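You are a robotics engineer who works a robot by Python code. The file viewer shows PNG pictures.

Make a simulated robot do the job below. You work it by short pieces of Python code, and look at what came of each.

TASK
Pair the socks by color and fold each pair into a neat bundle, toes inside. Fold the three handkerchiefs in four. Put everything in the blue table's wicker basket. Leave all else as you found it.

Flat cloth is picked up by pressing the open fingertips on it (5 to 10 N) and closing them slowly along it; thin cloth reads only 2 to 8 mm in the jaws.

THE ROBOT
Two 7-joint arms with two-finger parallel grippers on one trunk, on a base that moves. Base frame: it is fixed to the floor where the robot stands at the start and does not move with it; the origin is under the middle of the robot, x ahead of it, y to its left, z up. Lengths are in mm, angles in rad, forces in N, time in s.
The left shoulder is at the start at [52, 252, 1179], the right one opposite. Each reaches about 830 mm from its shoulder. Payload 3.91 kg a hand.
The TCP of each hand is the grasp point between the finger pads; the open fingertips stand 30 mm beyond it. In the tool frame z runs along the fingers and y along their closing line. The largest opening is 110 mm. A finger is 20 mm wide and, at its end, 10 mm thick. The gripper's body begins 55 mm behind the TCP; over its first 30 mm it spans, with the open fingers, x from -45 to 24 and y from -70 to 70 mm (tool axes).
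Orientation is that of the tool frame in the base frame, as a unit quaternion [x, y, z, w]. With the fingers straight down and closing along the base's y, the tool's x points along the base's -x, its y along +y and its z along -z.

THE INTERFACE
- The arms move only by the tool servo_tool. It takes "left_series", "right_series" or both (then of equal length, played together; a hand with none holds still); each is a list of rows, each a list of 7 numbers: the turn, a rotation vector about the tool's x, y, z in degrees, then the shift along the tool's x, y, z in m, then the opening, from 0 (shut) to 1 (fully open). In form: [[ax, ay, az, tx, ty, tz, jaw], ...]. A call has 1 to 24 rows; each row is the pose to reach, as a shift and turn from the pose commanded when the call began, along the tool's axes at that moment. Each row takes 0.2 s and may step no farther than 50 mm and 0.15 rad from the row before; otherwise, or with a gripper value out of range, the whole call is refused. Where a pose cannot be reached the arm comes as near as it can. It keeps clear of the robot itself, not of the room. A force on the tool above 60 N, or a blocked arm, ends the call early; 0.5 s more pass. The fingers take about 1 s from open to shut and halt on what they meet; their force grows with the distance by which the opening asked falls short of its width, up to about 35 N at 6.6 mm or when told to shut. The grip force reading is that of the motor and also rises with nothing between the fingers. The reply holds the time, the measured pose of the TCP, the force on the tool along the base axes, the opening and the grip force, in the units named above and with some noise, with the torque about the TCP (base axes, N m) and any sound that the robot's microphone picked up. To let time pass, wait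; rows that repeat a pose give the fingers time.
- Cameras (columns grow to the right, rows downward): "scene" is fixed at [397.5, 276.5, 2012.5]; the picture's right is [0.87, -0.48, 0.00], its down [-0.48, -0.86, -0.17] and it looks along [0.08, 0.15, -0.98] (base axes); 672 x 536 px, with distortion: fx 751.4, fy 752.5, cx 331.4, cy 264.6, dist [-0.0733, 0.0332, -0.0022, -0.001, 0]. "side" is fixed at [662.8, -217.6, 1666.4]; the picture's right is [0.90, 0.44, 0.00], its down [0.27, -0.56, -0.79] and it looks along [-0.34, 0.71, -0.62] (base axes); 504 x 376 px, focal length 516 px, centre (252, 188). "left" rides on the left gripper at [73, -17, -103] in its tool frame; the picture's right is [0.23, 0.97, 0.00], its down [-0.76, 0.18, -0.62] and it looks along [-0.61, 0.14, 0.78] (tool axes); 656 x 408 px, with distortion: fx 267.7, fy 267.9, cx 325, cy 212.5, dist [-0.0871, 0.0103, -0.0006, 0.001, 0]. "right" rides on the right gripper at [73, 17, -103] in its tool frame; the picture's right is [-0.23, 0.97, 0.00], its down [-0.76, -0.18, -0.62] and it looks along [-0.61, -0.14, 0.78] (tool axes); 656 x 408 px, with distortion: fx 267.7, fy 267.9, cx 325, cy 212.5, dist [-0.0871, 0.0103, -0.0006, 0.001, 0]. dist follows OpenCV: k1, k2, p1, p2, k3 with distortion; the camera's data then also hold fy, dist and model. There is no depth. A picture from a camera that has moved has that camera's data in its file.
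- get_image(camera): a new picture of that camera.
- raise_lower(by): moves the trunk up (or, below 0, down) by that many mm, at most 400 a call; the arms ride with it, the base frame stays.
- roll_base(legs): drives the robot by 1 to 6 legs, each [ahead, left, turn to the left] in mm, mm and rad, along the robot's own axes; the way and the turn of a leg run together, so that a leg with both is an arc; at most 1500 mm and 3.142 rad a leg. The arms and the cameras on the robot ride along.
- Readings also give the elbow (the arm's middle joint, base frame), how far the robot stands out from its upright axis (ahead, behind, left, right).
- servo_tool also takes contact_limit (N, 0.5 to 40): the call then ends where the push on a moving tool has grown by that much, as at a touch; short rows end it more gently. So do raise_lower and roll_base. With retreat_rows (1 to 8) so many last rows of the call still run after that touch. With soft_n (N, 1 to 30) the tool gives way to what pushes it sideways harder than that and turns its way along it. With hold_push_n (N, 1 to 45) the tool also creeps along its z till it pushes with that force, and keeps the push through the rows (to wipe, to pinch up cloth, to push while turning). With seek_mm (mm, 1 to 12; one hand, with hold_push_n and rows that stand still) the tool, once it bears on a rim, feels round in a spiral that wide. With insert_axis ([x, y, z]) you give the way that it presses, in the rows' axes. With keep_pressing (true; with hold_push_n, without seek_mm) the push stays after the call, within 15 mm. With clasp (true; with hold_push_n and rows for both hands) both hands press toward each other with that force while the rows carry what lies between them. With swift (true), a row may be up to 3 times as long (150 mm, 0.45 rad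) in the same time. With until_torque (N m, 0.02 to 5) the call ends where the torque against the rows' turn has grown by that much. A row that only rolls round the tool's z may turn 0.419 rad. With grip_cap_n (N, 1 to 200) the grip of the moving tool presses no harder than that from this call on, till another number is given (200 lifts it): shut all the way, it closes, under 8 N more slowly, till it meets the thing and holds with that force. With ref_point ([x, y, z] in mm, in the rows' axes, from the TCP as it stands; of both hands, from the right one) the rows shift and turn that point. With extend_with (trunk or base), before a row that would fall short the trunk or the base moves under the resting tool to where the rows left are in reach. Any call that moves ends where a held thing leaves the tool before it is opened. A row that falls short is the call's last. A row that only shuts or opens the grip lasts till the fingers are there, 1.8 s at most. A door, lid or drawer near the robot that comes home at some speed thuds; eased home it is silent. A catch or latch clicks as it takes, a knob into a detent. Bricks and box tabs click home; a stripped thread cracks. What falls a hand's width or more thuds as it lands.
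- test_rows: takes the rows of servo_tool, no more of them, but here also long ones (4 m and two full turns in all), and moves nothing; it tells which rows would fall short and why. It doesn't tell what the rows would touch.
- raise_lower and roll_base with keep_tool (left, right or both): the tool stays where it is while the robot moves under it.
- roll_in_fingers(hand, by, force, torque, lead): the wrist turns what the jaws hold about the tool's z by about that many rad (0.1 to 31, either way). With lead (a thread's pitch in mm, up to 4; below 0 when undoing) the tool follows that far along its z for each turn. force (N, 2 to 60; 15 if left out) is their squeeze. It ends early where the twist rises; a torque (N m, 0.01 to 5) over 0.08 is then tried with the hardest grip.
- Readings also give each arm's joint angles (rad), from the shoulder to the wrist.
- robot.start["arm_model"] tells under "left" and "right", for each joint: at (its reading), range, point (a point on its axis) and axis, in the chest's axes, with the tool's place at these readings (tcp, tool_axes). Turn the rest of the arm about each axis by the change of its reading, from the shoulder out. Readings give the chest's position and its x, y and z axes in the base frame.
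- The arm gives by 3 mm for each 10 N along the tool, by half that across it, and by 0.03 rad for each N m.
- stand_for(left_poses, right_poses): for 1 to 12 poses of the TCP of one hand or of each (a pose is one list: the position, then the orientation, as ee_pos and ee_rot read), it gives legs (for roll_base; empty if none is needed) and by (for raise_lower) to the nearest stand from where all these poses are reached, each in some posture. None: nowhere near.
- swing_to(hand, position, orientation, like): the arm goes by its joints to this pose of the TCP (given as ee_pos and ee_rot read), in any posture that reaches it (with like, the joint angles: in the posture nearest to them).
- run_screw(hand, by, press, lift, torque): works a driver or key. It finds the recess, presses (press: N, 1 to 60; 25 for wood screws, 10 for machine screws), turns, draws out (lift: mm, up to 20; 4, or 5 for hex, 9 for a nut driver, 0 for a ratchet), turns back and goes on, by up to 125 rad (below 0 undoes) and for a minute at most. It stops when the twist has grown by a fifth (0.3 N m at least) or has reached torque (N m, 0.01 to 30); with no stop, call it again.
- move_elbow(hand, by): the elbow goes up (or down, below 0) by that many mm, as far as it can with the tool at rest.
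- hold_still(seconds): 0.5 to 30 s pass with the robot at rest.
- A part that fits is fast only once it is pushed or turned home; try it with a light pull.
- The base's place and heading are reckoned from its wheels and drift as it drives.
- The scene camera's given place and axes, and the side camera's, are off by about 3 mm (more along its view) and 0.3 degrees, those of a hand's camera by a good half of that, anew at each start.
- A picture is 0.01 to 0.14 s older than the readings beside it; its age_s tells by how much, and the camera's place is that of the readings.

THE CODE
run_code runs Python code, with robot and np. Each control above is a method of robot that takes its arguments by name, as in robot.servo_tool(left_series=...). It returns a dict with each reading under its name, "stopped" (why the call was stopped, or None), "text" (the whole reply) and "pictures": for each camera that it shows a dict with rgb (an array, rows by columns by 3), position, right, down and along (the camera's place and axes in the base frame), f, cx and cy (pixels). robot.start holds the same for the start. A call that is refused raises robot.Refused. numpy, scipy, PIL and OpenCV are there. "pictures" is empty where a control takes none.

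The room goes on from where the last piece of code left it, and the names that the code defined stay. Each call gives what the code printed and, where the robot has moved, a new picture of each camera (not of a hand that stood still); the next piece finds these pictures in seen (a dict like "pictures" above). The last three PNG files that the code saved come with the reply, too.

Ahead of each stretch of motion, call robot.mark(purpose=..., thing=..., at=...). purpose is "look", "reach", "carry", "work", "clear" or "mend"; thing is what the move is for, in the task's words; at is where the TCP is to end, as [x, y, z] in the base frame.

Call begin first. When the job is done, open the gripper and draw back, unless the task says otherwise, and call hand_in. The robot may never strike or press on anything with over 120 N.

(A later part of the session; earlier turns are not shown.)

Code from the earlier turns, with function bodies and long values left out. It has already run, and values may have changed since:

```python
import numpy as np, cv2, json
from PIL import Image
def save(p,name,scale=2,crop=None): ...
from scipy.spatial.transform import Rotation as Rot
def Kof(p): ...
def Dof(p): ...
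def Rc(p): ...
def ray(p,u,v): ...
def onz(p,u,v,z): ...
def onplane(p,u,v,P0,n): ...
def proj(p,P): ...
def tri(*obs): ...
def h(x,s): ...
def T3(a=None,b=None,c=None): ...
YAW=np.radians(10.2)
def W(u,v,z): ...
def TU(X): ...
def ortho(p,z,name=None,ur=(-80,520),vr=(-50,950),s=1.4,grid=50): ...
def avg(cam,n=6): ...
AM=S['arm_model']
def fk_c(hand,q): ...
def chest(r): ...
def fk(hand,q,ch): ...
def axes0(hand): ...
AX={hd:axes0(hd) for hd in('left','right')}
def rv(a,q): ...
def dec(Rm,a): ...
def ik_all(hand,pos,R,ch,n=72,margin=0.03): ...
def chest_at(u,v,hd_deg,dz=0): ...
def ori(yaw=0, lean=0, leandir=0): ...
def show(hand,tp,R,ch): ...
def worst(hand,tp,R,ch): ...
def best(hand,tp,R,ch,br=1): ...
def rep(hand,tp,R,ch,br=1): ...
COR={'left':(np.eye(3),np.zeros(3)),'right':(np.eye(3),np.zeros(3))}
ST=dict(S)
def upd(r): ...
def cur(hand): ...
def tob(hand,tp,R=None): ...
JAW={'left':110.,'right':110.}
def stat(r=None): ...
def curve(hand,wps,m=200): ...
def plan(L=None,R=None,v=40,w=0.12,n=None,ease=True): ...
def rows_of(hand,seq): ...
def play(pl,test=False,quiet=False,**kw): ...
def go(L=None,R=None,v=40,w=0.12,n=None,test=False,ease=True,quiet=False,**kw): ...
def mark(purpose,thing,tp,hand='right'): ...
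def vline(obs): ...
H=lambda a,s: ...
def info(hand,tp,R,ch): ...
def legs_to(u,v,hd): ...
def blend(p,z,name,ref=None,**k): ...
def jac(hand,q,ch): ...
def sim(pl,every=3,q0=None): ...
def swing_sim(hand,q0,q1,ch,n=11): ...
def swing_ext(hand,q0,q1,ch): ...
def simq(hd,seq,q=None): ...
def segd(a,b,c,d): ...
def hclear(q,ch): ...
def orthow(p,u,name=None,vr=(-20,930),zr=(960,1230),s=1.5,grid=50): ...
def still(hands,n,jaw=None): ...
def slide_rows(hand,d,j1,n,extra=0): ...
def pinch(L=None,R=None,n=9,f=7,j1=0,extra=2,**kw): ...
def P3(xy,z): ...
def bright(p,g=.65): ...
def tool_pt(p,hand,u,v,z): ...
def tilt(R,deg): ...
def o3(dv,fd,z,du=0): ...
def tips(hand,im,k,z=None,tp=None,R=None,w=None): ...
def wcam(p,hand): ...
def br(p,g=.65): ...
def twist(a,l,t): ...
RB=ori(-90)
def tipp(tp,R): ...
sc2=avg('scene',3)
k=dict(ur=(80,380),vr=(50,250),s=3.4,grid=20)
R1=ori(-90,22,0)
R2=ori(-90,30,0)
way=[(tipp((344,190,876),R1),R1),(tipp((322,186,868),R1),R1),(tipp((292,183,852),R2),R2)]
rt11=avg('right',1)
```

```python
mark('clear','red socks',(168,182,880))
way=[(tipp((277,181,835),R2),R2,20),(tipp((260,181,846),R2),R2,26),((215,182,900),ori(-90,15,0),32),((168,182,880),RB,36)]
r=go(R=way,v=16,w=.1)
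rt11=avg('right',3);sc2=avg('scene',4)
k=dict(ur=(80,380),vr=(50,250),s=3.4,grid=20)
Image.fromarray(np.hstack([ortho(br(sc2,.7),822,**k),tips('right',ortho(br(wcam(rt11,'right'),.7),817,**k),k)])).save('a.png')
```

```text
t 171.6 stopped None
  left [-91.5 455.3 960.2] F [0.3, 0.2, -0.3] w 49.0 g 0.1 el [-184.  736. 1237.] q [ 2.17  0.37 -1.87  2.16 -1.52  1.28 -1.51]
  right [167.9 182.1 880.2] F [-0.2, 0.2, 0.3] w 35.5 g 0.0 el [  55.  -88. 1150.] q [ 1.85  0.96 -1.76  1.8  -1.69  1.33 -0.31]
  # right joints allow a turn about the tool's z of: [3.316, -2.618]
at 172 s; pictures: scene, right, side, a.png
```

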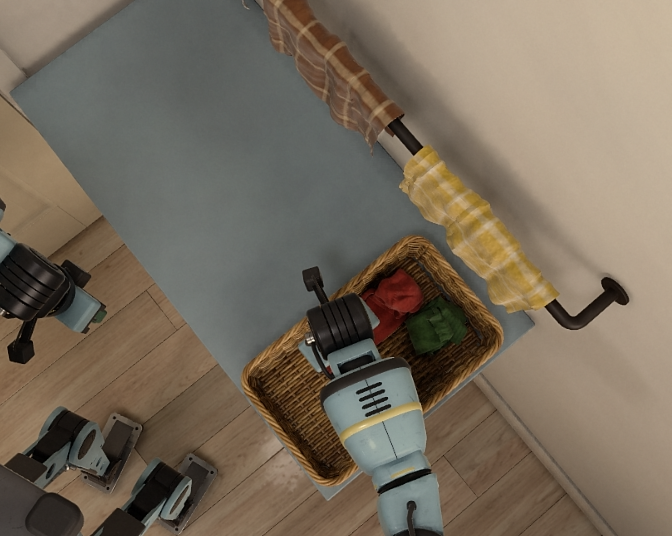

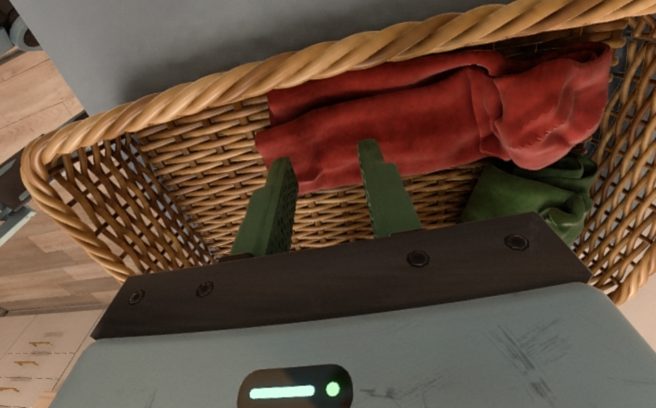

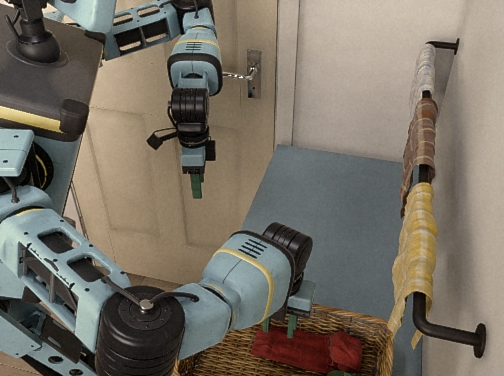

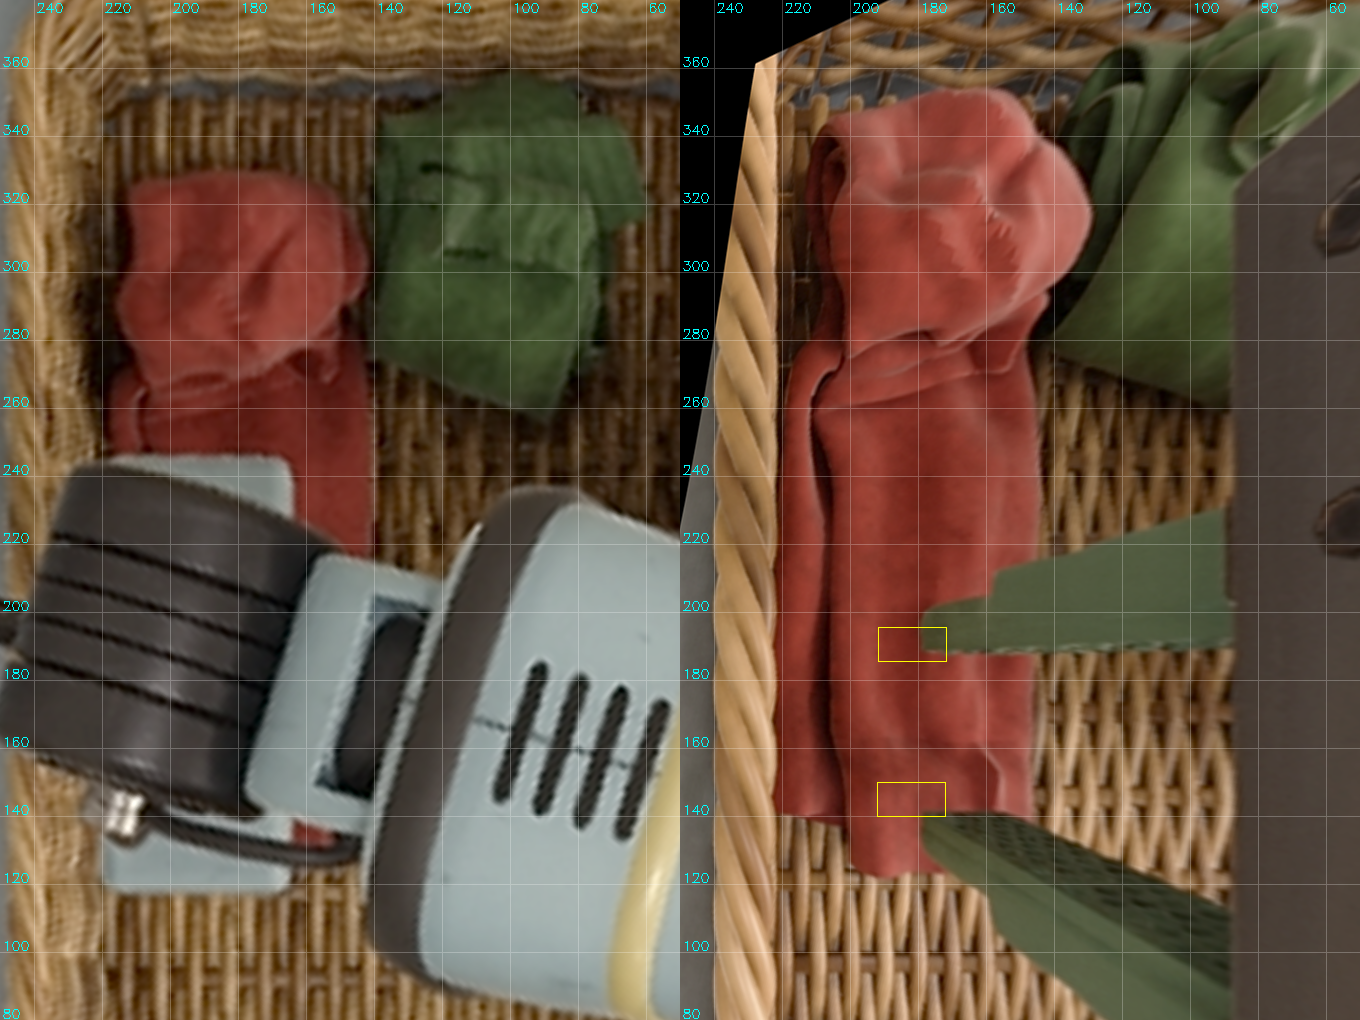

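```python
mark('reach','red socks cuffs',(168,186,845))
r=go(R=[((168,186,850),RB,36)],n=3,quiet=True)
r=upd(robot.servo_tool(**still(('right',),4),hold_push_n=8));stat(r)
r=pinch(R=(13,0),n=8,f=8,extra=2)
mark('work','red socks cuffs',(297,182,875))
r=go(R=[((190,186,876),RB),((222,185,903),RB)],v=17)
rt10=avg('right',2);save(bright(rt10,.8),'a.png',3,(160,0,620,260))
```

```text
t 173.9 stopped None
  left [-92.  455.2 960.2] F [0.2, 0.4, -0.6] w 49.0 g 0.1 el [-184.  736. 1237.] q [ 2.17  0.37 -1.87  2.16 -1.52  1.28 -1.51]
  right [168.  186.2 843.7] F [-1.2, -1.8, 9.8] w 35.5 g 0.1 el [  58.  -80. 1137.] q [ 1.8   0.92 -1.8   1.75 -1.74  1.24 -0.31]
  # right joints allow a turn about the tool's z of: [3.316, -2.618]
t 176.0 stopped None
  left [-92.2 455.3 960.2] F [0.2, 0.3, -0.5] w 49.0 g 0.0 el [-184.  736. 1238.] q [ 2.17  0.37 -1.87  2.16 -1.52  1.28 -1.51]
  right [180.5 186.4 844. ] F [-3.0, -0.5, 8.2] w 4.6 g 35.2 el [  60.  -75. 1136.] q [ 1.8   0.91 -1.79  1.7  -1.72  1.24 -0.35]
  # right joints allow a turn about the tool's z of: [3.316, -2.618]
t 177.7 stopped None
  left [-91.6 455.3 960.1] F [0.4, 0.3, -0.6] w 49.0 g 0.2 el [-184.  736. 1238.] q [ 2.17  0.37 -1.87  2.16 -1.52  1.28 -1.51]
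  right [221.8 184.5 899.5] F [-0.6, -0.2, 0.4] w 4.6 g 34.8 el [  65.  -68. 1156.] q [ 1.88  0.89 -1.72  1.59 -1.62  1.35 -0.47]
  # right joints allow a turn about the tool's z of: [3.491, -2.443]
at 178 s; pictures: scene, right, side, a.png
```

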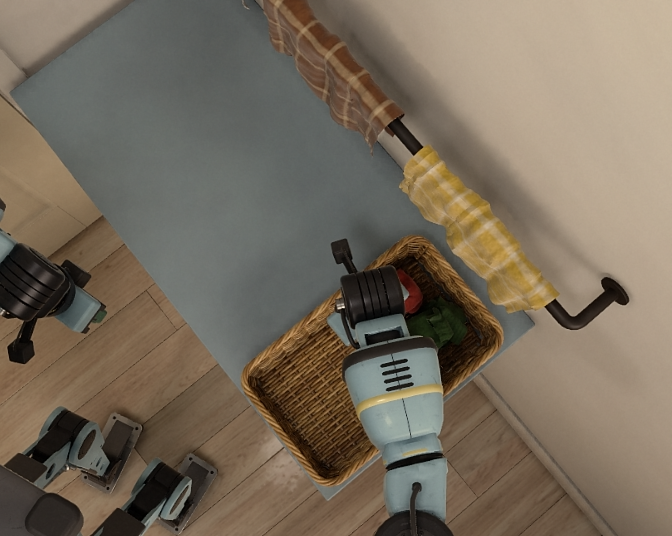

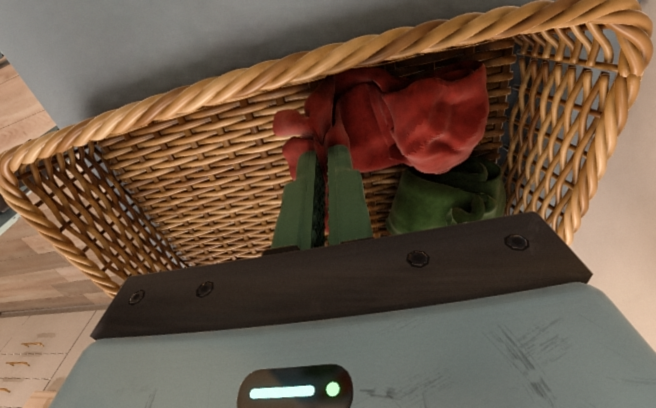

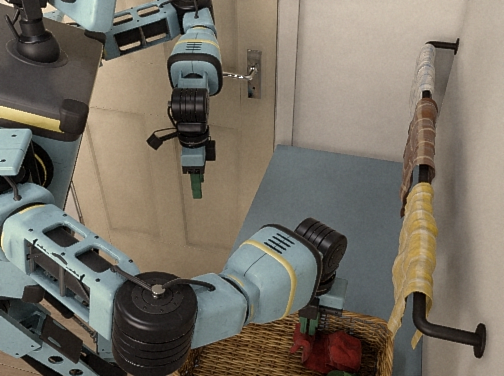

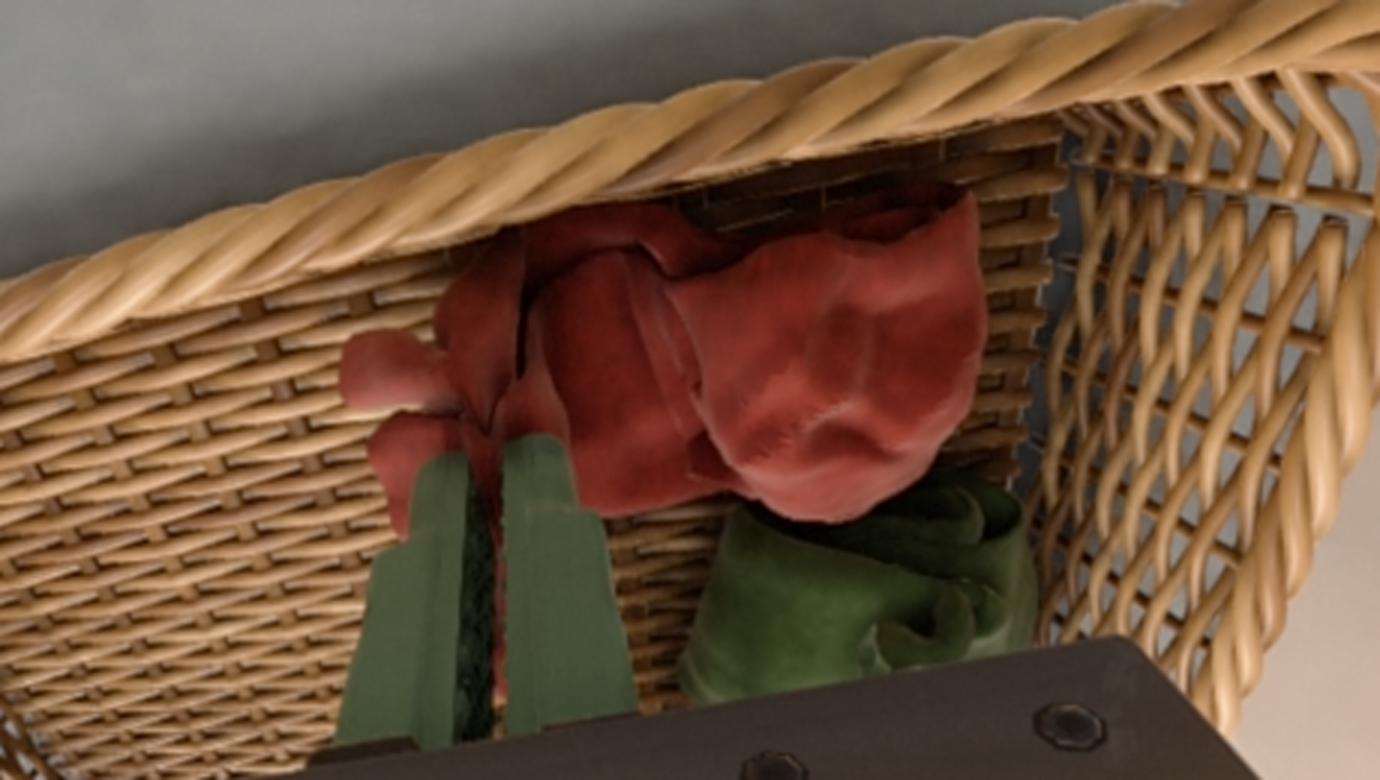

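```python
RD=ori(-90,4,0)
r=go(R=[((262,183,908),RB),((296,181,892),RD)],v=17,quiet=True)
r=go(R=[((301,181,872),RD)],n=3,ease=False,contact_limit=2)
p=cur('right')[0]
rt10=avg('right',1);save(bright(rt10,.8),'b.png',3,(100,0,560,260))
mark('clear','red socks',(150,120,990))
r=go(R=[(p+(6,0,2),RD,20),(p+(26,0,4),ori(-90,8,0),24),(p+(22,0,48),ori(-90,16,0),28),((250,160,975),ori(-90,18,0),34),((170,120,1000),ori(-90,20,0),40)],v=26)
sc2=avg('scene',6);rt11=avg('right',2)
k=dict(ur=(200,380),vr=(20,240),s=4.5,grid=20)
ortho(br(sc2,.6),835,'a.png',**k)
```

```text
t 181.2 stopped None
  left [-91.7 455.4 960. ] F [0.2, 0.3, -0.5] w 49.0 g 0.0 el [-184.  736. 1238.] q [ 2.17  0.37 -1.87  2.16 -1.52  1.28 -1.51]
  right [301.5 181.1 872.4] F [-0.9, 0.1, 1.0] w 4.6 g 34.9 el [  79.  -24. 1138.] q [ 1.82  0.75 -1.7   1.21 -1.64  1.28 -0.69]
  # right joints allow a turn about the tool's z of: [3.665, -2.269]
t 184.1 stopped None
  left [-91.6 455.4 960. ] F [-0.1, -0.1, -0.4] w 49.0 g 0.0 el [-184.  736. 1238.] q [ 2.17  0.37 -1.87  2.16 -1.52  1.28 -1.51]
  right [170.1 119.8 999.9] F [-0.6, -0.3, -0.3] w 41.0 g 0.0 el [   2. -166. 1189.] q [ 2.06  1.25 -1.69  2.15 -1.89  1.45 -0.24]
  # right joints allow a turn about the tool's z of: [3.142, -2.793]
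at 184 s; pictures: scene, right, side, b.png, a.png
```

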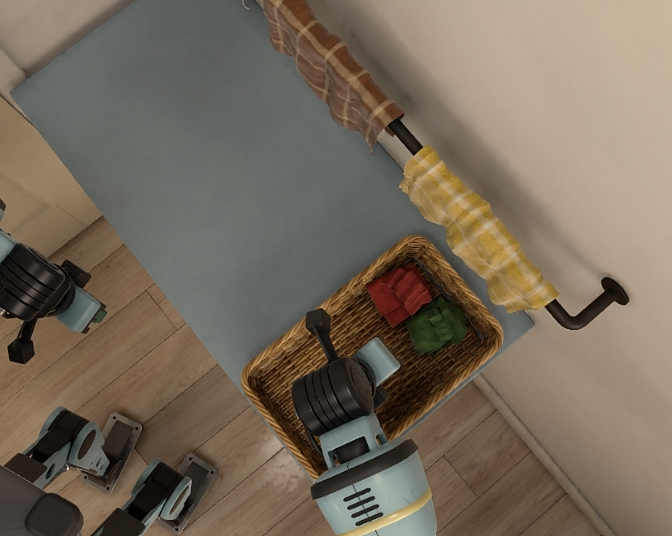

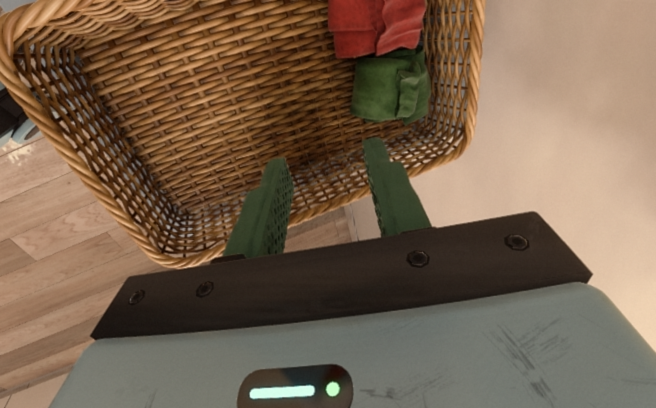

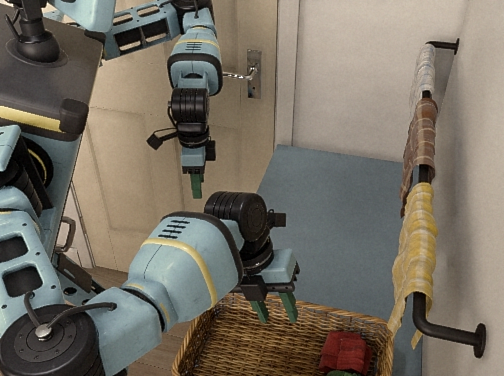

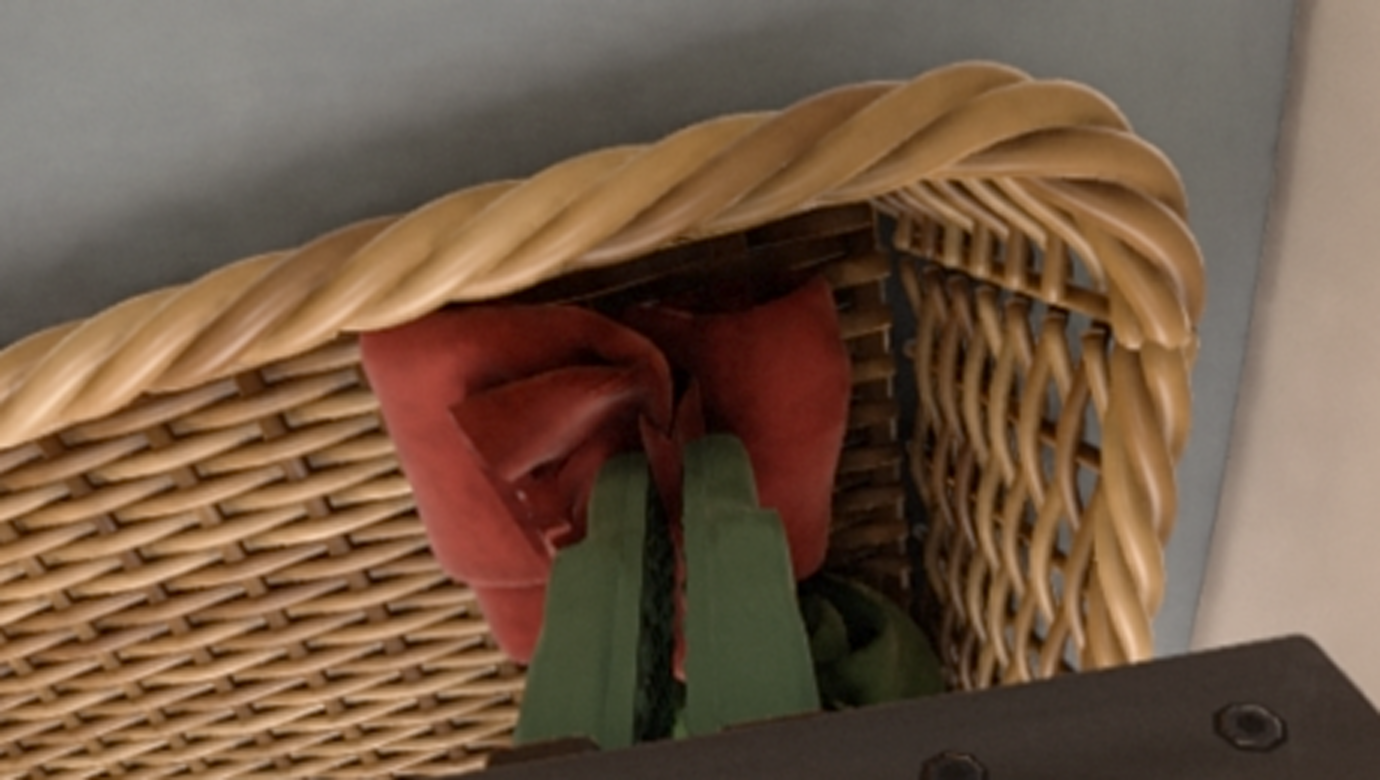

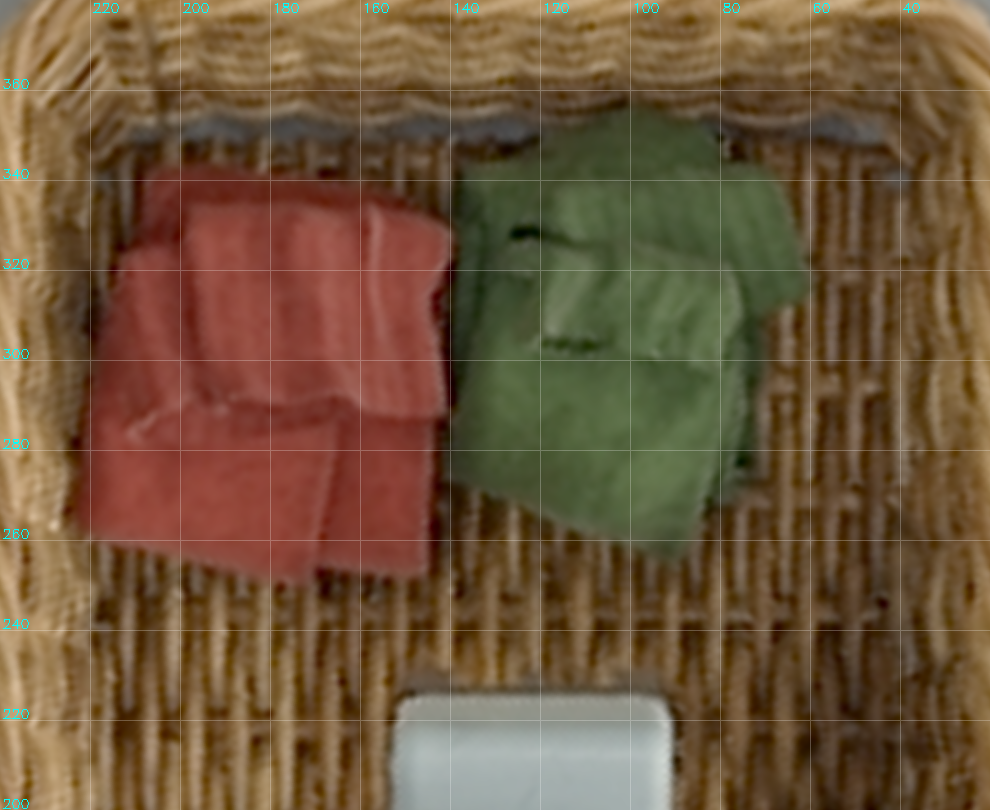

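```python
def OL(lean,yaw=0): return ori(-90+yaw,lean,yaw)
def OR(lean,yaw=0): return ori(90+yaw,lean,yaw)
def mg(hand,tp,R,c_,br=-1):
    o=[x for x in ik_all(hand,W(*tp),R,c_,24,0.0) if x[0][5]*br>0]
    if not o: return None
    b=max(o,key=lambda x:x[2]);return (round(float(b[2]),2),int(max(TU(x[1])[1] for x in o))) if hand=='left' else round(float(b[2]),2)
PL=[((340,545,1040),OL(120)),((120,550,1170),OL(70)),((-45,503,1080),OL(25)),((-45,503,880),OL(25)),((210,503,930),OL(35)),((25,503,833),OL(40)),((45,395,832),ori(0,18,0))]
PR=[((340,345,1040),OR(120)),((120,340,1170),OR(70)),((-45,287,1080),OR(25)),((-45,287,880),OR(25)),((210,287,930),OR(35)),((25,287,833),OR(40)),((135,395,832),ori(180,12,180))]
for st in [(-390,320,10),(-390,300,20),(-386,276,23),(-360,320,15),(-420,340,15),(-400,340,5)]:
    c_=chest_at(*st);print(st);print('  L',[mg('left',*p,c_) for p in PL]);print('  R',[mg('right',*p,c_) for p in PR])
c_=chest_at(-380,310,15)
for p in PL: rep('left',*p,c_,-1)
for p in PR: rep('right',*p,c_,-1)
```

```text
(-390, 320, 10)
  L [(0.6, 666), (0.26, 833), (0.07, 810), (0.14, 806), (0.82, 737), (0.36, 794), (0.64, 689)]
  R [0.58, 0.3, 0.07, 0.14, 0.66, 0.33, 0.49]
(-390, 300, 20)
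  L [None, (0.42, 812), (0.21, 799), (0.27, 795), (0.6, 700), (0.49, 778), (0.53, 671)]
  R [0.76, 0.23, None, 0.06, 0.61, 0.25, 0.63]
(-386, 276, 23)
  L [None, (0.46, 796), (0.23, 789), (0.29, 785), (0.58, 682), (0.51, 766), (0.54, 663)]
  R [0.72, 0.2, 0.02, 0.09, 0.6, 0.27, 0.64]
(-360, 320, 15)
  L [(0.55, 676), (0.23, 835), (0.05, 810), (0.12, 808), (0.75, 742), (0.34, 797), (0.58, 691)]
  R [0.73, 0.21, None, 0.02, 0.56, 0.21, 0.65]
(-420, 340, 15)
  L [None, (0.46, 825), (0.27, 805), (0.33, 802), (0.58, 708), (0.54, 787), (0.49, 674)]
  R [0.73, 0.3, 0.02, 0.09, 0.74, 0.29, 0.62]
(-400, 340, 5)
  L [(0.69, 687), (0.22, 842), (0.05, 811), (0.12, 808), (0.87, 749), (0.34, 800), (0.67, 694)]
  R [0.46, 0.38, 0.11, 0.18, 0.71, 0.37, 0.38]
left (340, 545, 1040) q[ 1.55  0.08 -1.56  0.75 -1.36 -0.94  1.03] el[ -98.  644. 1046.] m0.49 vmax645
left (120, 550, 1170) q[ 1.12 -0.02 -0.35  2.21  0.06 -1.69 -1.36] el[-157.  612.  949.] m0.30 vmax828
left (-45, 503, 1080) q[ 1.92  0.6  -1.24  2.41  1.33 -1.78 -0.1 ] el[-156.  800. 1176.] m0.11 vmax807
left (-45, 503, 880) q[ 1.02  0.56 -1.1   2.34  0.49 -1.79 -0.51] el[-255.  763.  947.] m0.17 vmax805
left (210, 503, 930) q[ 1.73  0.33 -1.52  1.5   0.84 -1.17 -0.55] el[-111.  726. 1106.] m0.73 vmax727
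left (25, 503, 833) q[ 0.38  0.01 -0.48  2.12 -0.13 -1.43 -1.38] el[-369.  564.  846.] m0.39 vmax791
left (45, 395, 832) q[ 1.59  0.21 -1.68  1.78  0.86 -1.41  1.39] el[-108.  686. 1055.] m0.60 vmax686
right (340, 345, 1040) q[ 1.35  0.29 -1.26  1.18 -1.2  -1.24  0.36] el[ 16.  86. 998.] m0.69 vmax220
right (120, 340, 1170) q[ 2.59  0.34 -1.97  2.23  0.89 -1.72  0.56] el[  15.   69. 1362.] m0.28 vmax253
right (-45, 287, 1080) NONE
right (-45, 287, 880) q[ 2.44 -0.07 -2.48  2.43  0.94 -1.03  1.31] el[  19.  199. 1310.] m0.08 vmax199
right (210, 287, 930) q[ 1.96  0.61 -1.85  1.86  0.85 -1.33  0.12] el[  58.   -7. 1170.] m0.65 vmax202
right (25, 287, 833) q[ 1.82  0.38 -2.19  2.24  0.5  -1.65  0.8 ] el[  63.   63. 1117.] m0.27 vmax159
right (135, 395, 832) q[ 1.73  0.22 -1.71  1.19  1.63 -1.38 -1.92] el[  57.  122. 1099.] m0.62 vmax189
at 184 s; pictures: none, as the robot has not moved
```

```python
mark('reach','brown handkerchief',(270,345,1010))
r=upd(robot.roll_base(legs=[twist(*legs_to(-398,320,7))]));stat(r);x,y,th=ST['robot x, y, heading'];print(TU((x,y,0)).round(),np.degrees(th-YAW))
ch=chest(ST)
def swing_plan(hand,tp,R,zel=None,br=-1,show=True):
    p,Rb=tob(hand,tp,R);q0=np.array(ST[hand+'_joint angles']);ch=chest(ST)
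    o=[x for x in ik_all(hand,p,Rb,ch,48,0.1) if x[0][5]*br>0 and x[0][1]<1.5]
    q=(max(o,key=lambda x:x[2]) if zel is None else min(o,key=lambda x:abs(x[1][2]-zel)))[0]
    if show:
        print(hand,q0.round(2),'->',q.round(2))
        for s in np.linspace(0,1,9):
            pp,Rr,pts=fk(hand,q0+(q-q0)*s,ch);print('  ',round(s,2),'tcp',TU(pp).round(),'cam',TU(pp-103*Rr[:,2]+85*Rr[:,0]).round(),'el',TU(pts[3]).round(),'wr',TU(pts[5]).round())
    return dict(hand=hand,position=p.tolist(),orientation=Rot.from_matrix(Rb).as_quat().tolist(),like=q.tolist())
swL=swing_plan('left',(220,540,1010),OL(105),1080);swR=swing_plan('right',(220,330,1010),OR(105),1080)
```

```text
t 185.6 stopped None
  left [-60.4 413.3 959.8] F [0.3, 0.0, -0.2] w 49.0 g 0.0 el [ -72.  709. 1238.] q [ 2.17  0.37 -1.87  2.16 -1.52  1.28 -1.51]
  right [ 100.1   17.7 1000. ] F [-0.4, 0.0, -0.2] w 41.0 g 0.1 el [-141. -209. 1189.] q [ 2.06  1.24 -1.69  2.15 -1.89  1.45 -0.24]
[-395.  324.    0.] 6.816846515385449
left [ 2.17  0.37 -1.87  2.16 -1.52  1.28 -1.51] -> [ 1.64  0.61 -1.81  1.71 -0.79 -1.23  0.51]
   0.0 tcp [-60. 413. 960.] cam [-145.  413. 1063.] el [ -71.  709. 1237.] wr [ -60.  413. 1150.]
   0.12 tcp [-62. 359. 956.] cam [-128.  365. 1072.] el [ -72.  718. 1216.] wr [ -40.  422. 1134.]
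   0.25 tcp [-45. 313. 970.] cam [ -88.  334. 1095.] el [ -75.  727. 1195.] wr [ -22.  434. 1115.]
   0.38 tcp [ -8. 286. 994.] cam [ -29.  330. 1119.] el [ -79.  736. 1174.] wr [  -6.  447. 1095.]
   0.5 tcp [  46.  283. 1019.] cam [  37.  359. 1129.] el [ -85.  745. 1154.] wr [   8.  462. 1071.]
   0.62 tcp [ 107.  311. 1037.] cam [  94.  415. 1119.] el [ -92.  753. 1134.] wr [  20.  479. 1046.]
   0.75 tcp [ 165.  367. 1041.] cam [ 129.  487. 1087.] el [-101.  761. 1115.] wr [  29.  498. 1019.]
   0.88 tcp [ 206.  447. 1032.] cam [ 137.  561. 1039.] el [-111.  768. 1097.] wr [ 34. 518. 990.]
   1.0 tcp [ 220.  540. 1010.] cam [120. 625. 983.] el [-123.  776. 1080.] wr [ 36. 540. 961.]
right [ 2.06  1.24 -1.69  2.15 -1.89  1.45 -0.24] -> [ 1.7   0.28 -1.91  1.61 -0.54 -1.66  0.38]
   0.0 tcp [105.  21. 999.] cam [  94.  112. 1096.] el [-141. -209. 1189.] wr [  43.   39. 1178.]
   0.12 tcp [116. 128. 981.] cam [ 106.  173. 1107.] el [-107. -186. 1184.] wr [  62.   70. 1154.]
   0.25 tcp [121. 225. 989.] cam [ 121.  217. 1122.] el [ -77. -160. 1176.] wr [  76.  104. 1128.]
   0.38 tcp [ 131.  302. 1013.] cam [ 142.  242. 1132.] el [ -50. -130. 1165.] wr [  85.  139. 1100.]
   0.5 tcp [ 153.  353. 1040.] cam [ 164.  252. 1128.] el [ -28.  -97. 1152.] wr [  88.  177. 1071.]
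   0.62 tcp [ 184.  377. 1058.] cam [ 181.  252. 1106.] el [ -11.  -62. 1136.] wr [  85.  215. 1042.]
   0.75 tcp [ 214.  377. 1057.] cam [ 183.  248. 1070.] el [ 1.00e+00 -2.50e+01  1.12e+03] wr [  76.  254. 1013.]
   0.88 tcp [ 231.  359. 1039.] cam [ 165.  244. 1026.] el [   7.   13. 1103.] wr [ 62. 293. 986.]
   1.0 tcp [ 225.  332. 1010.] cam [125. 247. 983.] el [   8.   52. 1086.] wr [ 41. 332. 961.]
at 186 s; pictures: scene, right, left, side
```

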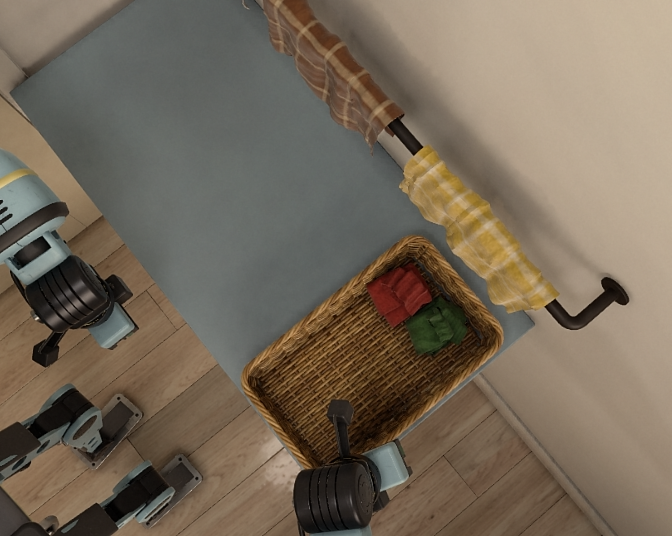

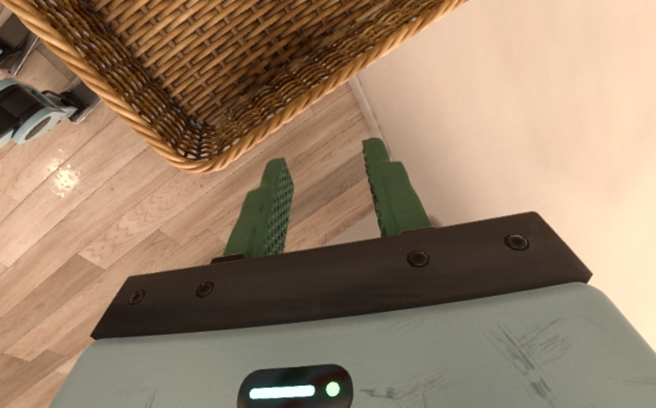

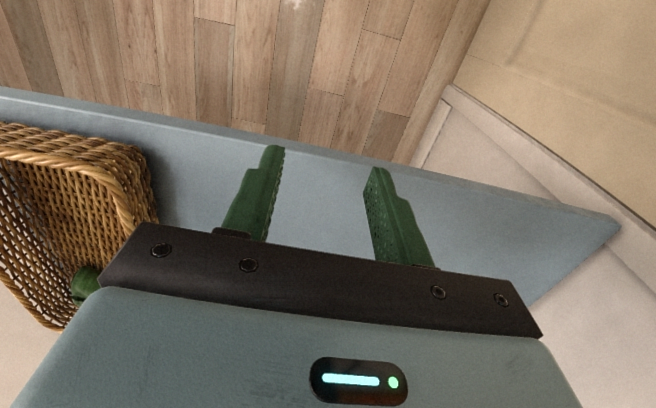

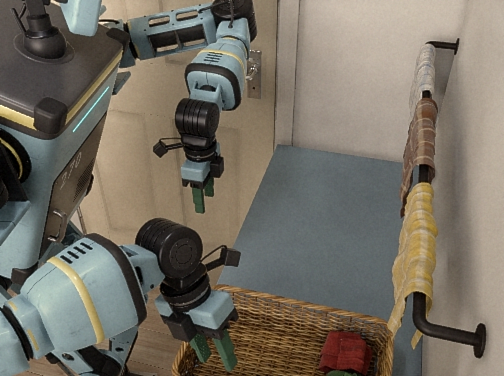

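```python
print(swL); print(swR)
print(COR, JAW)
sc=avg('scene',4); sd=avg('side',4)
save(sc['rgb'],'sc.png',1.5); save(sd['rgb'],'sd.png',2)
```

```text
{'hand': 'left', 'position': [431.89727398065827, 707.424271173699, 1010.0], 'orientation': [0.3904897943511578, 0.467020554104774, 0.6086330357477004, 0.5088962078339736], 'like': [1.6363695989986233, 0.6057869371180007, -1.8077750415707663, 1.7089296218826653, -0.787718313431887, -1.2295399428232134, 0.5111552766511078]}
{'hand': 'right', 'position': [473.65187800697777, 503.59700841769455, 1010.0], 'orientation': [-0.46702055410477394, 0.39048979435115794, -0.5088962078339735, 0.6086330357477004], 'like': [1.7012172279101563, 0.2796749636855722, -1.9138360369358214, 1.6115505936066186, -0.535002038307602, -1.6557063044137144, 0.3826280071111796]}
{'left': (array([[1., 0., 0.],
       [0., 1., 0.],
       [0., 0., 1.]]), array([0., 0., 0.])), 'right': (array([[1., 0., 0.],
       [0., 1., 0.],
       [0., 0., 1.]]), array([4.56680856, 2.85381492, 0.        ]))} {'left': np.float64(50.0), 'right': np.float64(40.0)}
at 186 s; pictures: sc.png, sd.png
```

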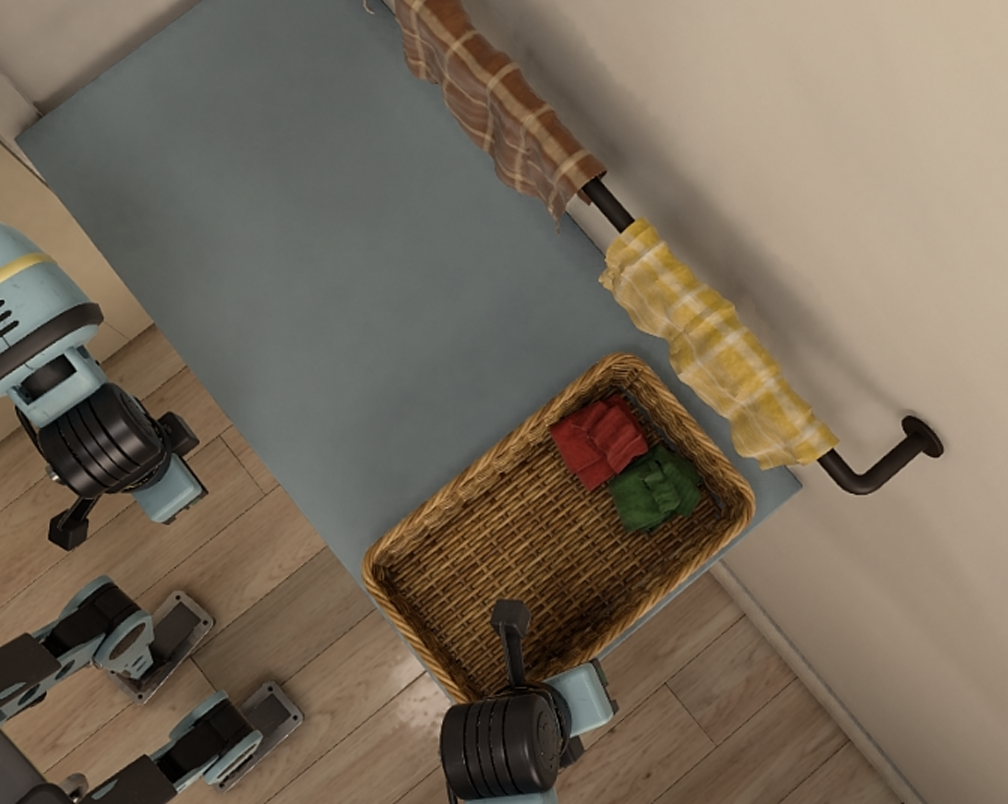

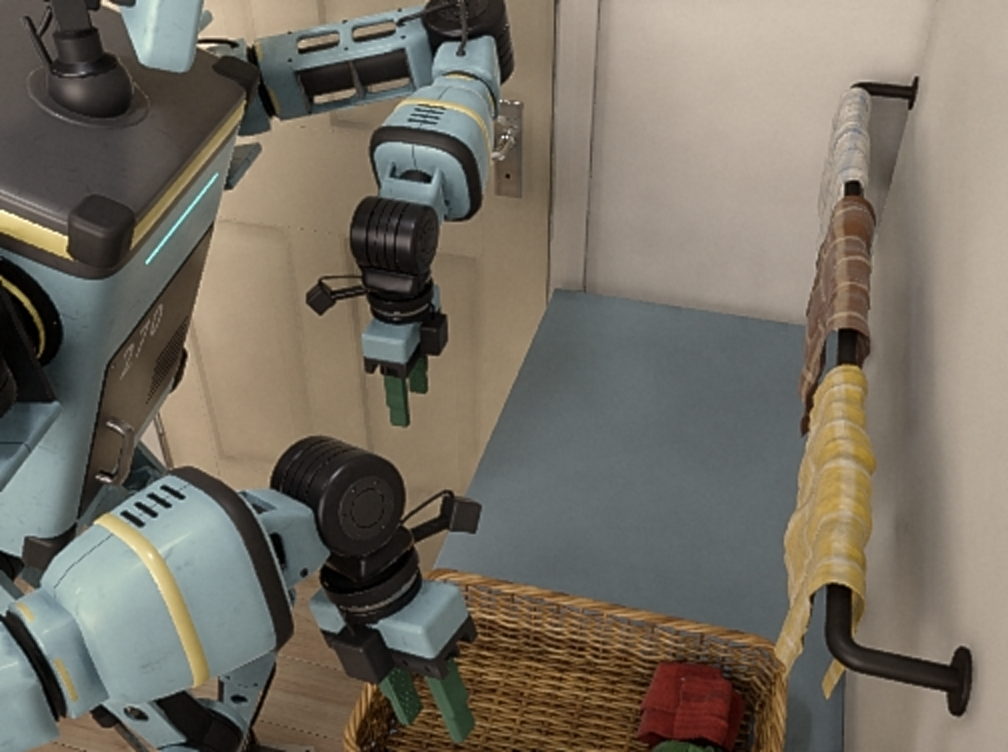

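```python
mark('reach','brown handkerchief',(220,540,1010),'left')
try:
    r=upd(robot.swing_to(**swL)); stat(r)
except robot.Refused as e: print('refused',e)
```

```text
refused it found no way there; nothing moved
at 186 s; pictures: scene, side
```

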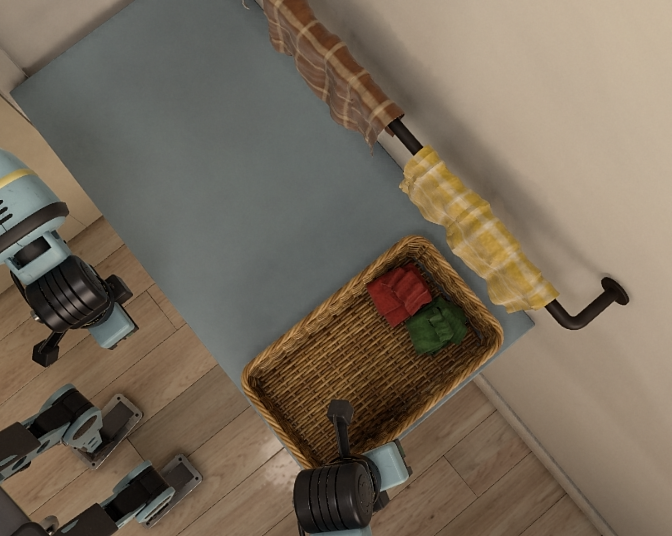

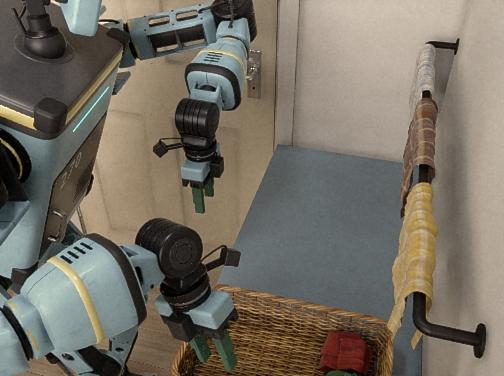

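```python
x=swing_plan('left',(220,540,1010),OL(105))
x=swing_plan('right',(220,330,1010),OR(105))
print(TU(chest(ST)[0]))
print(AM['left'].keys()); print(np.round(AX['left'],2)); print(np.round(AX['right'],2))
```

```text
left [ 2.17  0.37 -1.87  2.16 -1.52  1.28 -1.51] -> [ 0.91  0.42 -0.78  1.71 -1.06 -0.65 -0.01]
   0.0 tcp [-60. 413. 960.] cam [-145.  413. 1063.] el [ -71.  709. 1237.] wr [ -60.  413. 1150.]
   0.12 tcp [-71. 335. 970.] cam [-139.  355. 1083.] el [ -67.  711. 1191.] wr [ -47.  406. 1144.]
   0.25 tcp [ -66.  274. 1004.] cam [-114.  317. 1121.] el [ -69.  712. 1145.] wr [ -32.  406. 1137.]
   0.38 tcp [ -37.  238. 1051.] cam [ -66.  309. 1161.] el [ -78.  713. 1100.] wr [ -14.  412. 1125.]
   0.5 tcp [  14.  236. 1096.] cam [  -4.  333. 1186.] el [ -94.  714. 1056.] wr [   4.  426. 1107.]
   0.62 tcp [  81.  270. 1122.] cam [  61.  388. 1181.] el [-116.  714. 1016.] wr [  21.  446. 1082.]
   0.75 tcp [ 148.  337. 1118.] cam [ 112.  463. 1142.] el [-144.  715.  979.] wr [  34.  472. 1049.]
   0.88 tcp [ 200.  431. 1079.] cam [ 134.  547. 1072.] el [-177.  715.  946.] wr [  40.  504. 1008.]
   1.0 tcp [ 220.  540. 1010.] cam [121. 625. 983.] el [-214.  714.  919.] wr [ 37. 540. 961.]
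right [ 2.06  1.24 -1.69  2.15 -1.89  1.45 -0.24] -> [ 1.23  0.3  -1.3   1.61 -0.95 -1.32  0.03]
   0.0 tcp [105.  21. 999.] cam [  94.  112. 1096.] el [-141. -209. 1189.] wr [  43.   39. 1178.]
   0.12 tcp [122. 123. 984.] cam [ 105.  173. 1107.] el [-107. -187. 1176.] wr [  62.   70. 1156.]
   0.25 tcp [128. 221. 990.] cam [ 114.  220. 1123.] el [ -79. -161. 1157.] wr [  77.  105. 1131.]
   0.38 tcp [ 133.  303. 1016.] cam [ 126.  250. 1138.] el [ -56. -132. 1131.] wr [  85.  141. 1103.]
   0.5 tcp [ 146.  358. 1050.] cam [ 142.  263. 1143.] el [ -40. -101. 1101.] wr [  88.  179. 1073.]
   0.62 tcp [ 168.  384. 1078.] cam [ 157.  262. 1130.] el [ -32.  -67. 1068.] wr [  85.  217. 1043.]
   0.75 tcp [ 197.  383. 1085.] cam [ 165.  254. 1096.] el [ -32.  -33. 1034.] wr [  76.  256. 1014.]
   0.88 tcp [ 221.  362. 1062.] cam [ 157.  247. 1044.] el [ -40.    3. 1000.] wr [ 61. 295. 986.]
   1.0 tcp [ 225.  332. 1010.] cam [125. 247. 984.] el [-56.  39. 968.] wr [ 41. 332. 961.]
[-360.85371108  325.54675425 1186.8       ]
dict_keys(['at', 'range', 'point', 'axis', 'slides', 'tcp', 'tool_axes'])
[[ 0. -1.  0.]
 [ 1.  0. -0.]
 [-0.  0.  1.]
 [-0. -1. -0.]
 [-0. -0.  1.]
 [ 0. -1. -0.]
 [-0. -0.  1.]]
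[[ 0. -1.  0.]
 [-1.  0. -0.]
 [-0.  0. -1.]
 [ 0. -1. -0.]
 [-0.  0. -1.]
 [ 0. -1. -0.]
 [-0.  0. -1.]]
at 186 s; pictures: none, as the robot has not moved
```

```python
def dev(hand,q0,q1,ch):
    P=np.array([fk(hand,q0+(q1-q0)*s,ch)[0] for s in np.linspace(0,1,21)]);a,b=P[0],P[-1];t=np.clip((P-a)@(b-a)/((b-a)@(b-a)),0,1)
    return np.linalg.norm(P-a-t[:,None]*(b-a),axis=1).max().round(), (P[:,2].min()-min(a[2],b[2])).round()
ch=chest(ST);q0=np.array(ST['left_joint angles'])
print(dev('left',q0,np.array(swL['like']),ch), dev('right',np.array(ST['right_joint angles']),np.array(swR['like']),ch))
for tp,R,nm in [((200,500,1020),OL(105,-10),'a'),((180,470,1020),OL(100,-20),'b'),((160,450,1010),OL(95,-25),'c'),((160,450,1000),OL(80,-25),'d'),((200,520,1000),OL(75,-10),'e')]:
    p,Rb=tob('left',tp,R)
    o=[x for x in ik_all('left',p,Rb,ch,48,0.1) if x[0][5]<0 and x[0][1]<1.5]
    print(nm,tp)
    for q,e,m in o[::2]: print('   ',q.round(2),TU(e).round(),round(m,2),dev('left',q0,q,ch))
```

```text
(np.float64(175.0), np.float64(-5.0)) (np.float64(81.0), np.float64(-18.0))
a (200, 500, 1020)
    [ 0.59 -0.29 -0.03  1.79  0.86 -0.35 -2.62] [-271.  495.  872.] 0.11 (np.float64(408.0), np.float64(0.0))
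    [ 0.61 -0.09 -0.2   1.79  0.43 -0.22 -2.01] [-269.  554.  863.] 0.31 (np.float64(359.0), np.float64(0.0))
    [ 0.66  0.1  -0.37  1.79 -0.43 -0.22 -0.98] [-259.  614.  867.] 0.5 (np.float64(305.0), np.float64(0.0))
    [ 0.75  0.27 -0.56  1.79 -0.86 -0.35 -0.37] [-243.  669.  885.] 0.67 (np.float64(263.0), np.float64(0.0))
    [ 0.89  0.43 -0.78  1.79 -0.99 -0.52 -0.07] [-222.  716.  915.] 0.72 (np.float64(231.0), np.float64(-0.0))
    [ 1.06  0.55 -1.04  1.79 -1.   -0.7   0.14] [-196.  752.  956.] 0.72 (np.float64(205.0), np.float64(-1.0))
    [ 1.28  0.62 -1.33  1.79 -0.96 -0.87  0.3 ] [-168.  775. 1004.] 0.72 (np.float64(184.0), np.float64(-2.0))
    [ 1.52  0.64 -1.65  1.79 -0.9  -1.04  0.46] [-139.  782. 1056.] 0.72 (np.float64(168.0), np.float64(-4.0))
    [ 1.76  0.59 -1.96  1.79 -0.81 -1.2   0.61] [-112.  774. 1109.] 0.61 (np.float64(156.0), np.float64(-6.0))
    [ 1.96  0.49 -2.23  1.79 -0.7  -1.35  0.77] [ -88.  751. 1159.] 0.33 (np.float64(149.0), np.float64(-10.0))
b (180, 470, 1020)
    [ 0.56 -0.28 -0.05  1.88  0.8  -0.58 -2.51] [-278.  494.  870.] 0.12 (np.float64(407.0), np.float64(0.0))
    [ 0.59 -0.08 -0.21  1.88  0.65 -0.43 -2.17] [-276.  556.  860.] 0.32 (np.float64(366.0), np.float64(0.0))
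    [ 0.64  0.11 -0.37  1.88  0.3  -0.33 -1.64] [-266.  618.  865.] 0.51 (np.float64(319.0), np.float64(0.0))
    [ 0.74  0.3  -0.56  1.88 -0.22 -0.32 -0.94] [-250.  675.  884.] 0.63 (np.float64(269.0), np.float64(0.0))
    [ 0.87  0.46 -0.77  1.88 -0.61 -0.41 -0.37] [-228.  725.  916.] 0.63 (np.float64(227.0), np.float64(0.0))
    [ 1.06  0.58 -1.03  1.88 -0.79 -0.55 -0.01] [-202.  762.  959.] 0.63 (np.float64(195.0), np.float64(-1.0))
    [ 1.29  0.66 -1.33  1.88 -0.85 -0.72  0.24] [-173.  785. 1010.] 0.63 (np.float64(170.0), np.float64(-2.0))
    [ 1.55  0.68 -1.65  1.88 -0.85 -0.88  0.44] [-144.  793. 1065.] 0.63 (np.float64(152.0), np.float64(-4.0))
    [ 1.79  0.63 -1.97  1.88 -0.81 -1.04  0.62] [-117.  784. 1121.] 0.59 (np.float64(139.0), np.float64(-6.0))
    [ 2.    0.52 -2.25  1.88 -0.74 -1.19  0.8 ] [ -93.  760. 1173.] 0.32 (np.float64(133.0), np.float64(-10.0))
c (160, 450, 1010)
    [ 0.52 -0.29 -0.07  1.95  0.73 -0.72 -2.43] [-290.  490.  867.] 0.11 (np.float64(405.0), np.float64(0.0))
    [ 0.55 -0.08 -0.22  1.95  0.64 -0.57 -2.15] [-287.  554.  857.] 0.32 (np.float64(366.0), np.float64(0.0))
    [ 0.61  0.12 -0.38  1.95  0.43 -0.46 -1.76] [-276.  617.  862.] 0.52 (np.float64(323.0), np.float64(0.0))
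    [ 0.71  0.3  -0.56  1.95  0.09 -0.4  -1.23] [-259.  676.  881.] 0.56 (np.float64(278.0), np.float64(0.0))
    [ 0.85  0.47 -0.77  1.95 -0.3  -0.42 -0.67] [-235.  727.  914.] 0.56 (np.float64(233.0), np.float64(-0.0))
    [ 1.04  0.6  -1.02  1.95 -0.56 -0.52 -0.21] [-208.  765.  957.] 0.56 (np.float64(196.0), np.float64(-1.0))
    [ 1.28  0.68 -1.33  1.95 -0.7  -0.65  0.11] [-178.  789. 1009.] 0.56 (np.float64(167.0), np.float64(-2.0))
    [ 1.54  0.69 -1.66  1.95 -0.76 -0.8   0.37] [-148.  797. 1066.] 0.56 (np.float64(146.0), np.float64(-4.0))
    [ 1.8   0.64 -1.97  1.95 -0.76 -0.96  0.58] [-119.  788. 1123.] 0.56 (np.float64(132.0), np.float64(-7.0))
    [ 2.02  0.53 -2.25  1.95 -0.72 -1.11  0.77] [ -95.  763. 1177.] 0.31 (np.float64(125.0), np.float64(-10.0))
d (160, 450, 1000)
    [ 0.6  -0.2  -0.15  2.01  0.4  -0.96 -2.05] [-269.  520.  867.] 0.2 (np.float64(400.0), np.float64(0.0))
    [ 0.64  0.01 -0.3   2.01  0.37 -0.87 -1.78] [-262.  585.  864.] 0.41 (np.float64(360.0), np.float64(0.0))
    [ 0.72  0.21 -0.46  2.01  0.3  -0.8  -1.49] [-248.  649.  878.] 0.51 (np.float64(321.0), np.float64(0.0))
    [ 0.84  0.39 -0.65  2.01  0.2  -0.74 -1.17] [-229.  705.  906.] 0.51 (np.float64(281.0), np.float64(0.0))
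    [ 1.    0.54 -0.88  2.01  0.07 -0.71 -0.83] [-206.  751.  947.] 0.51 (np.float64(242.0), np.float64(0.0))
    [ 1.22  0.65 -1.15  2.01 -0.07 -0.71 -0.47] [-181.  784.  999.] 0.51 (np.float64(205.0), np.float64(0.0))
    [ 1.49  0.71 -1.47  2.01 -0.2  -0.74 -0.13] [-155.  800. 1058.] 0.51 (np.float64(172.0), np.float64(-1.0))
    [ 1.76  0.69 -1.81  2.01 -0.3  -0.8   0.19] [-130.  800. 1119.] 0.51 (np.float64(146.0), np.float64(-2.0))
    [ 2.01  0.61 -2.11  2.01 -0.37 -0.87  0.48] [-109.  782. 1179.] 0.46 (np.float64(127.0), np.float64(-5.0))
    [ 2.21  0.48 -2.37  2.01 -0.4  -0.96  0.75] [ -91.  749. 1233.] 0.2 (np.float64(116.0), np.float64(-8.0))
e (200, 520, 1000)
    [ 0.7  -0.27 -0.02  1.93  0.14 -0.99 -1.93] [-236.  506.  883.] 0.14 (np.float64(434.0), np.float64(0.0))
    [ 0.72 -0.06 -0.18  1.93  0.13 -0.96 -1.67] [-235.  569.  875.] 0.34 (np.float64(392.0), np.float64(0.0))
    [ 0.78  0.14 -0.34  1.93  0.11 -0.94 -1.4 ] [-228.  633.  883.] 0.54 (np.float64(352.0), np.float64(0.0))
    [ 0.86  0.33 -0.52  1.93  0.08 -0.92 -1.12] [-216.  691.  907.] 0.58 (np.float64(312.0), np.float64(0.0))
    [ 1.    0.5  -0.74  1.93  0.04 -0.9  -0.84] [-201.  741.  944.] 0.58 (np.float64(274.0), np.float64(0.0))
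    [ 1.18  0.63 -1.    1.93  0.   -0.9  -0.55] [-182.  778.  992.] 0.58 (np.float64(238.0), np.float64(0.0))
    [ 1.43  0.71 -1.31  1.93 -0.03 -0.9  -0.27] [-162.  801. 1048.] 0.58 (np.float64(205.0), np.float64(0.0))
    [ 1.7   0.73 -1.65  1.93 -0.07 -0.91  0.01] [-142.  808. 1109.] 0.58 (np.float64(176.0), np.float64(-1.0))
    [ 1.97  0.68 -1.99  1.93 -0.1  -0.93  0.29] [-122.  798. 1169.] 0.58 (np.float64(150.0), np.float64(-2.0))
    [ 2.18  0.57 -2.27  1.93 -0.12 -0.96  0.56] [-105.  773. 1225.] 0.29 (np.float64(130.0), np.float64(-5.0))
at 186 s; pictures: none, as the robot has not moved
```

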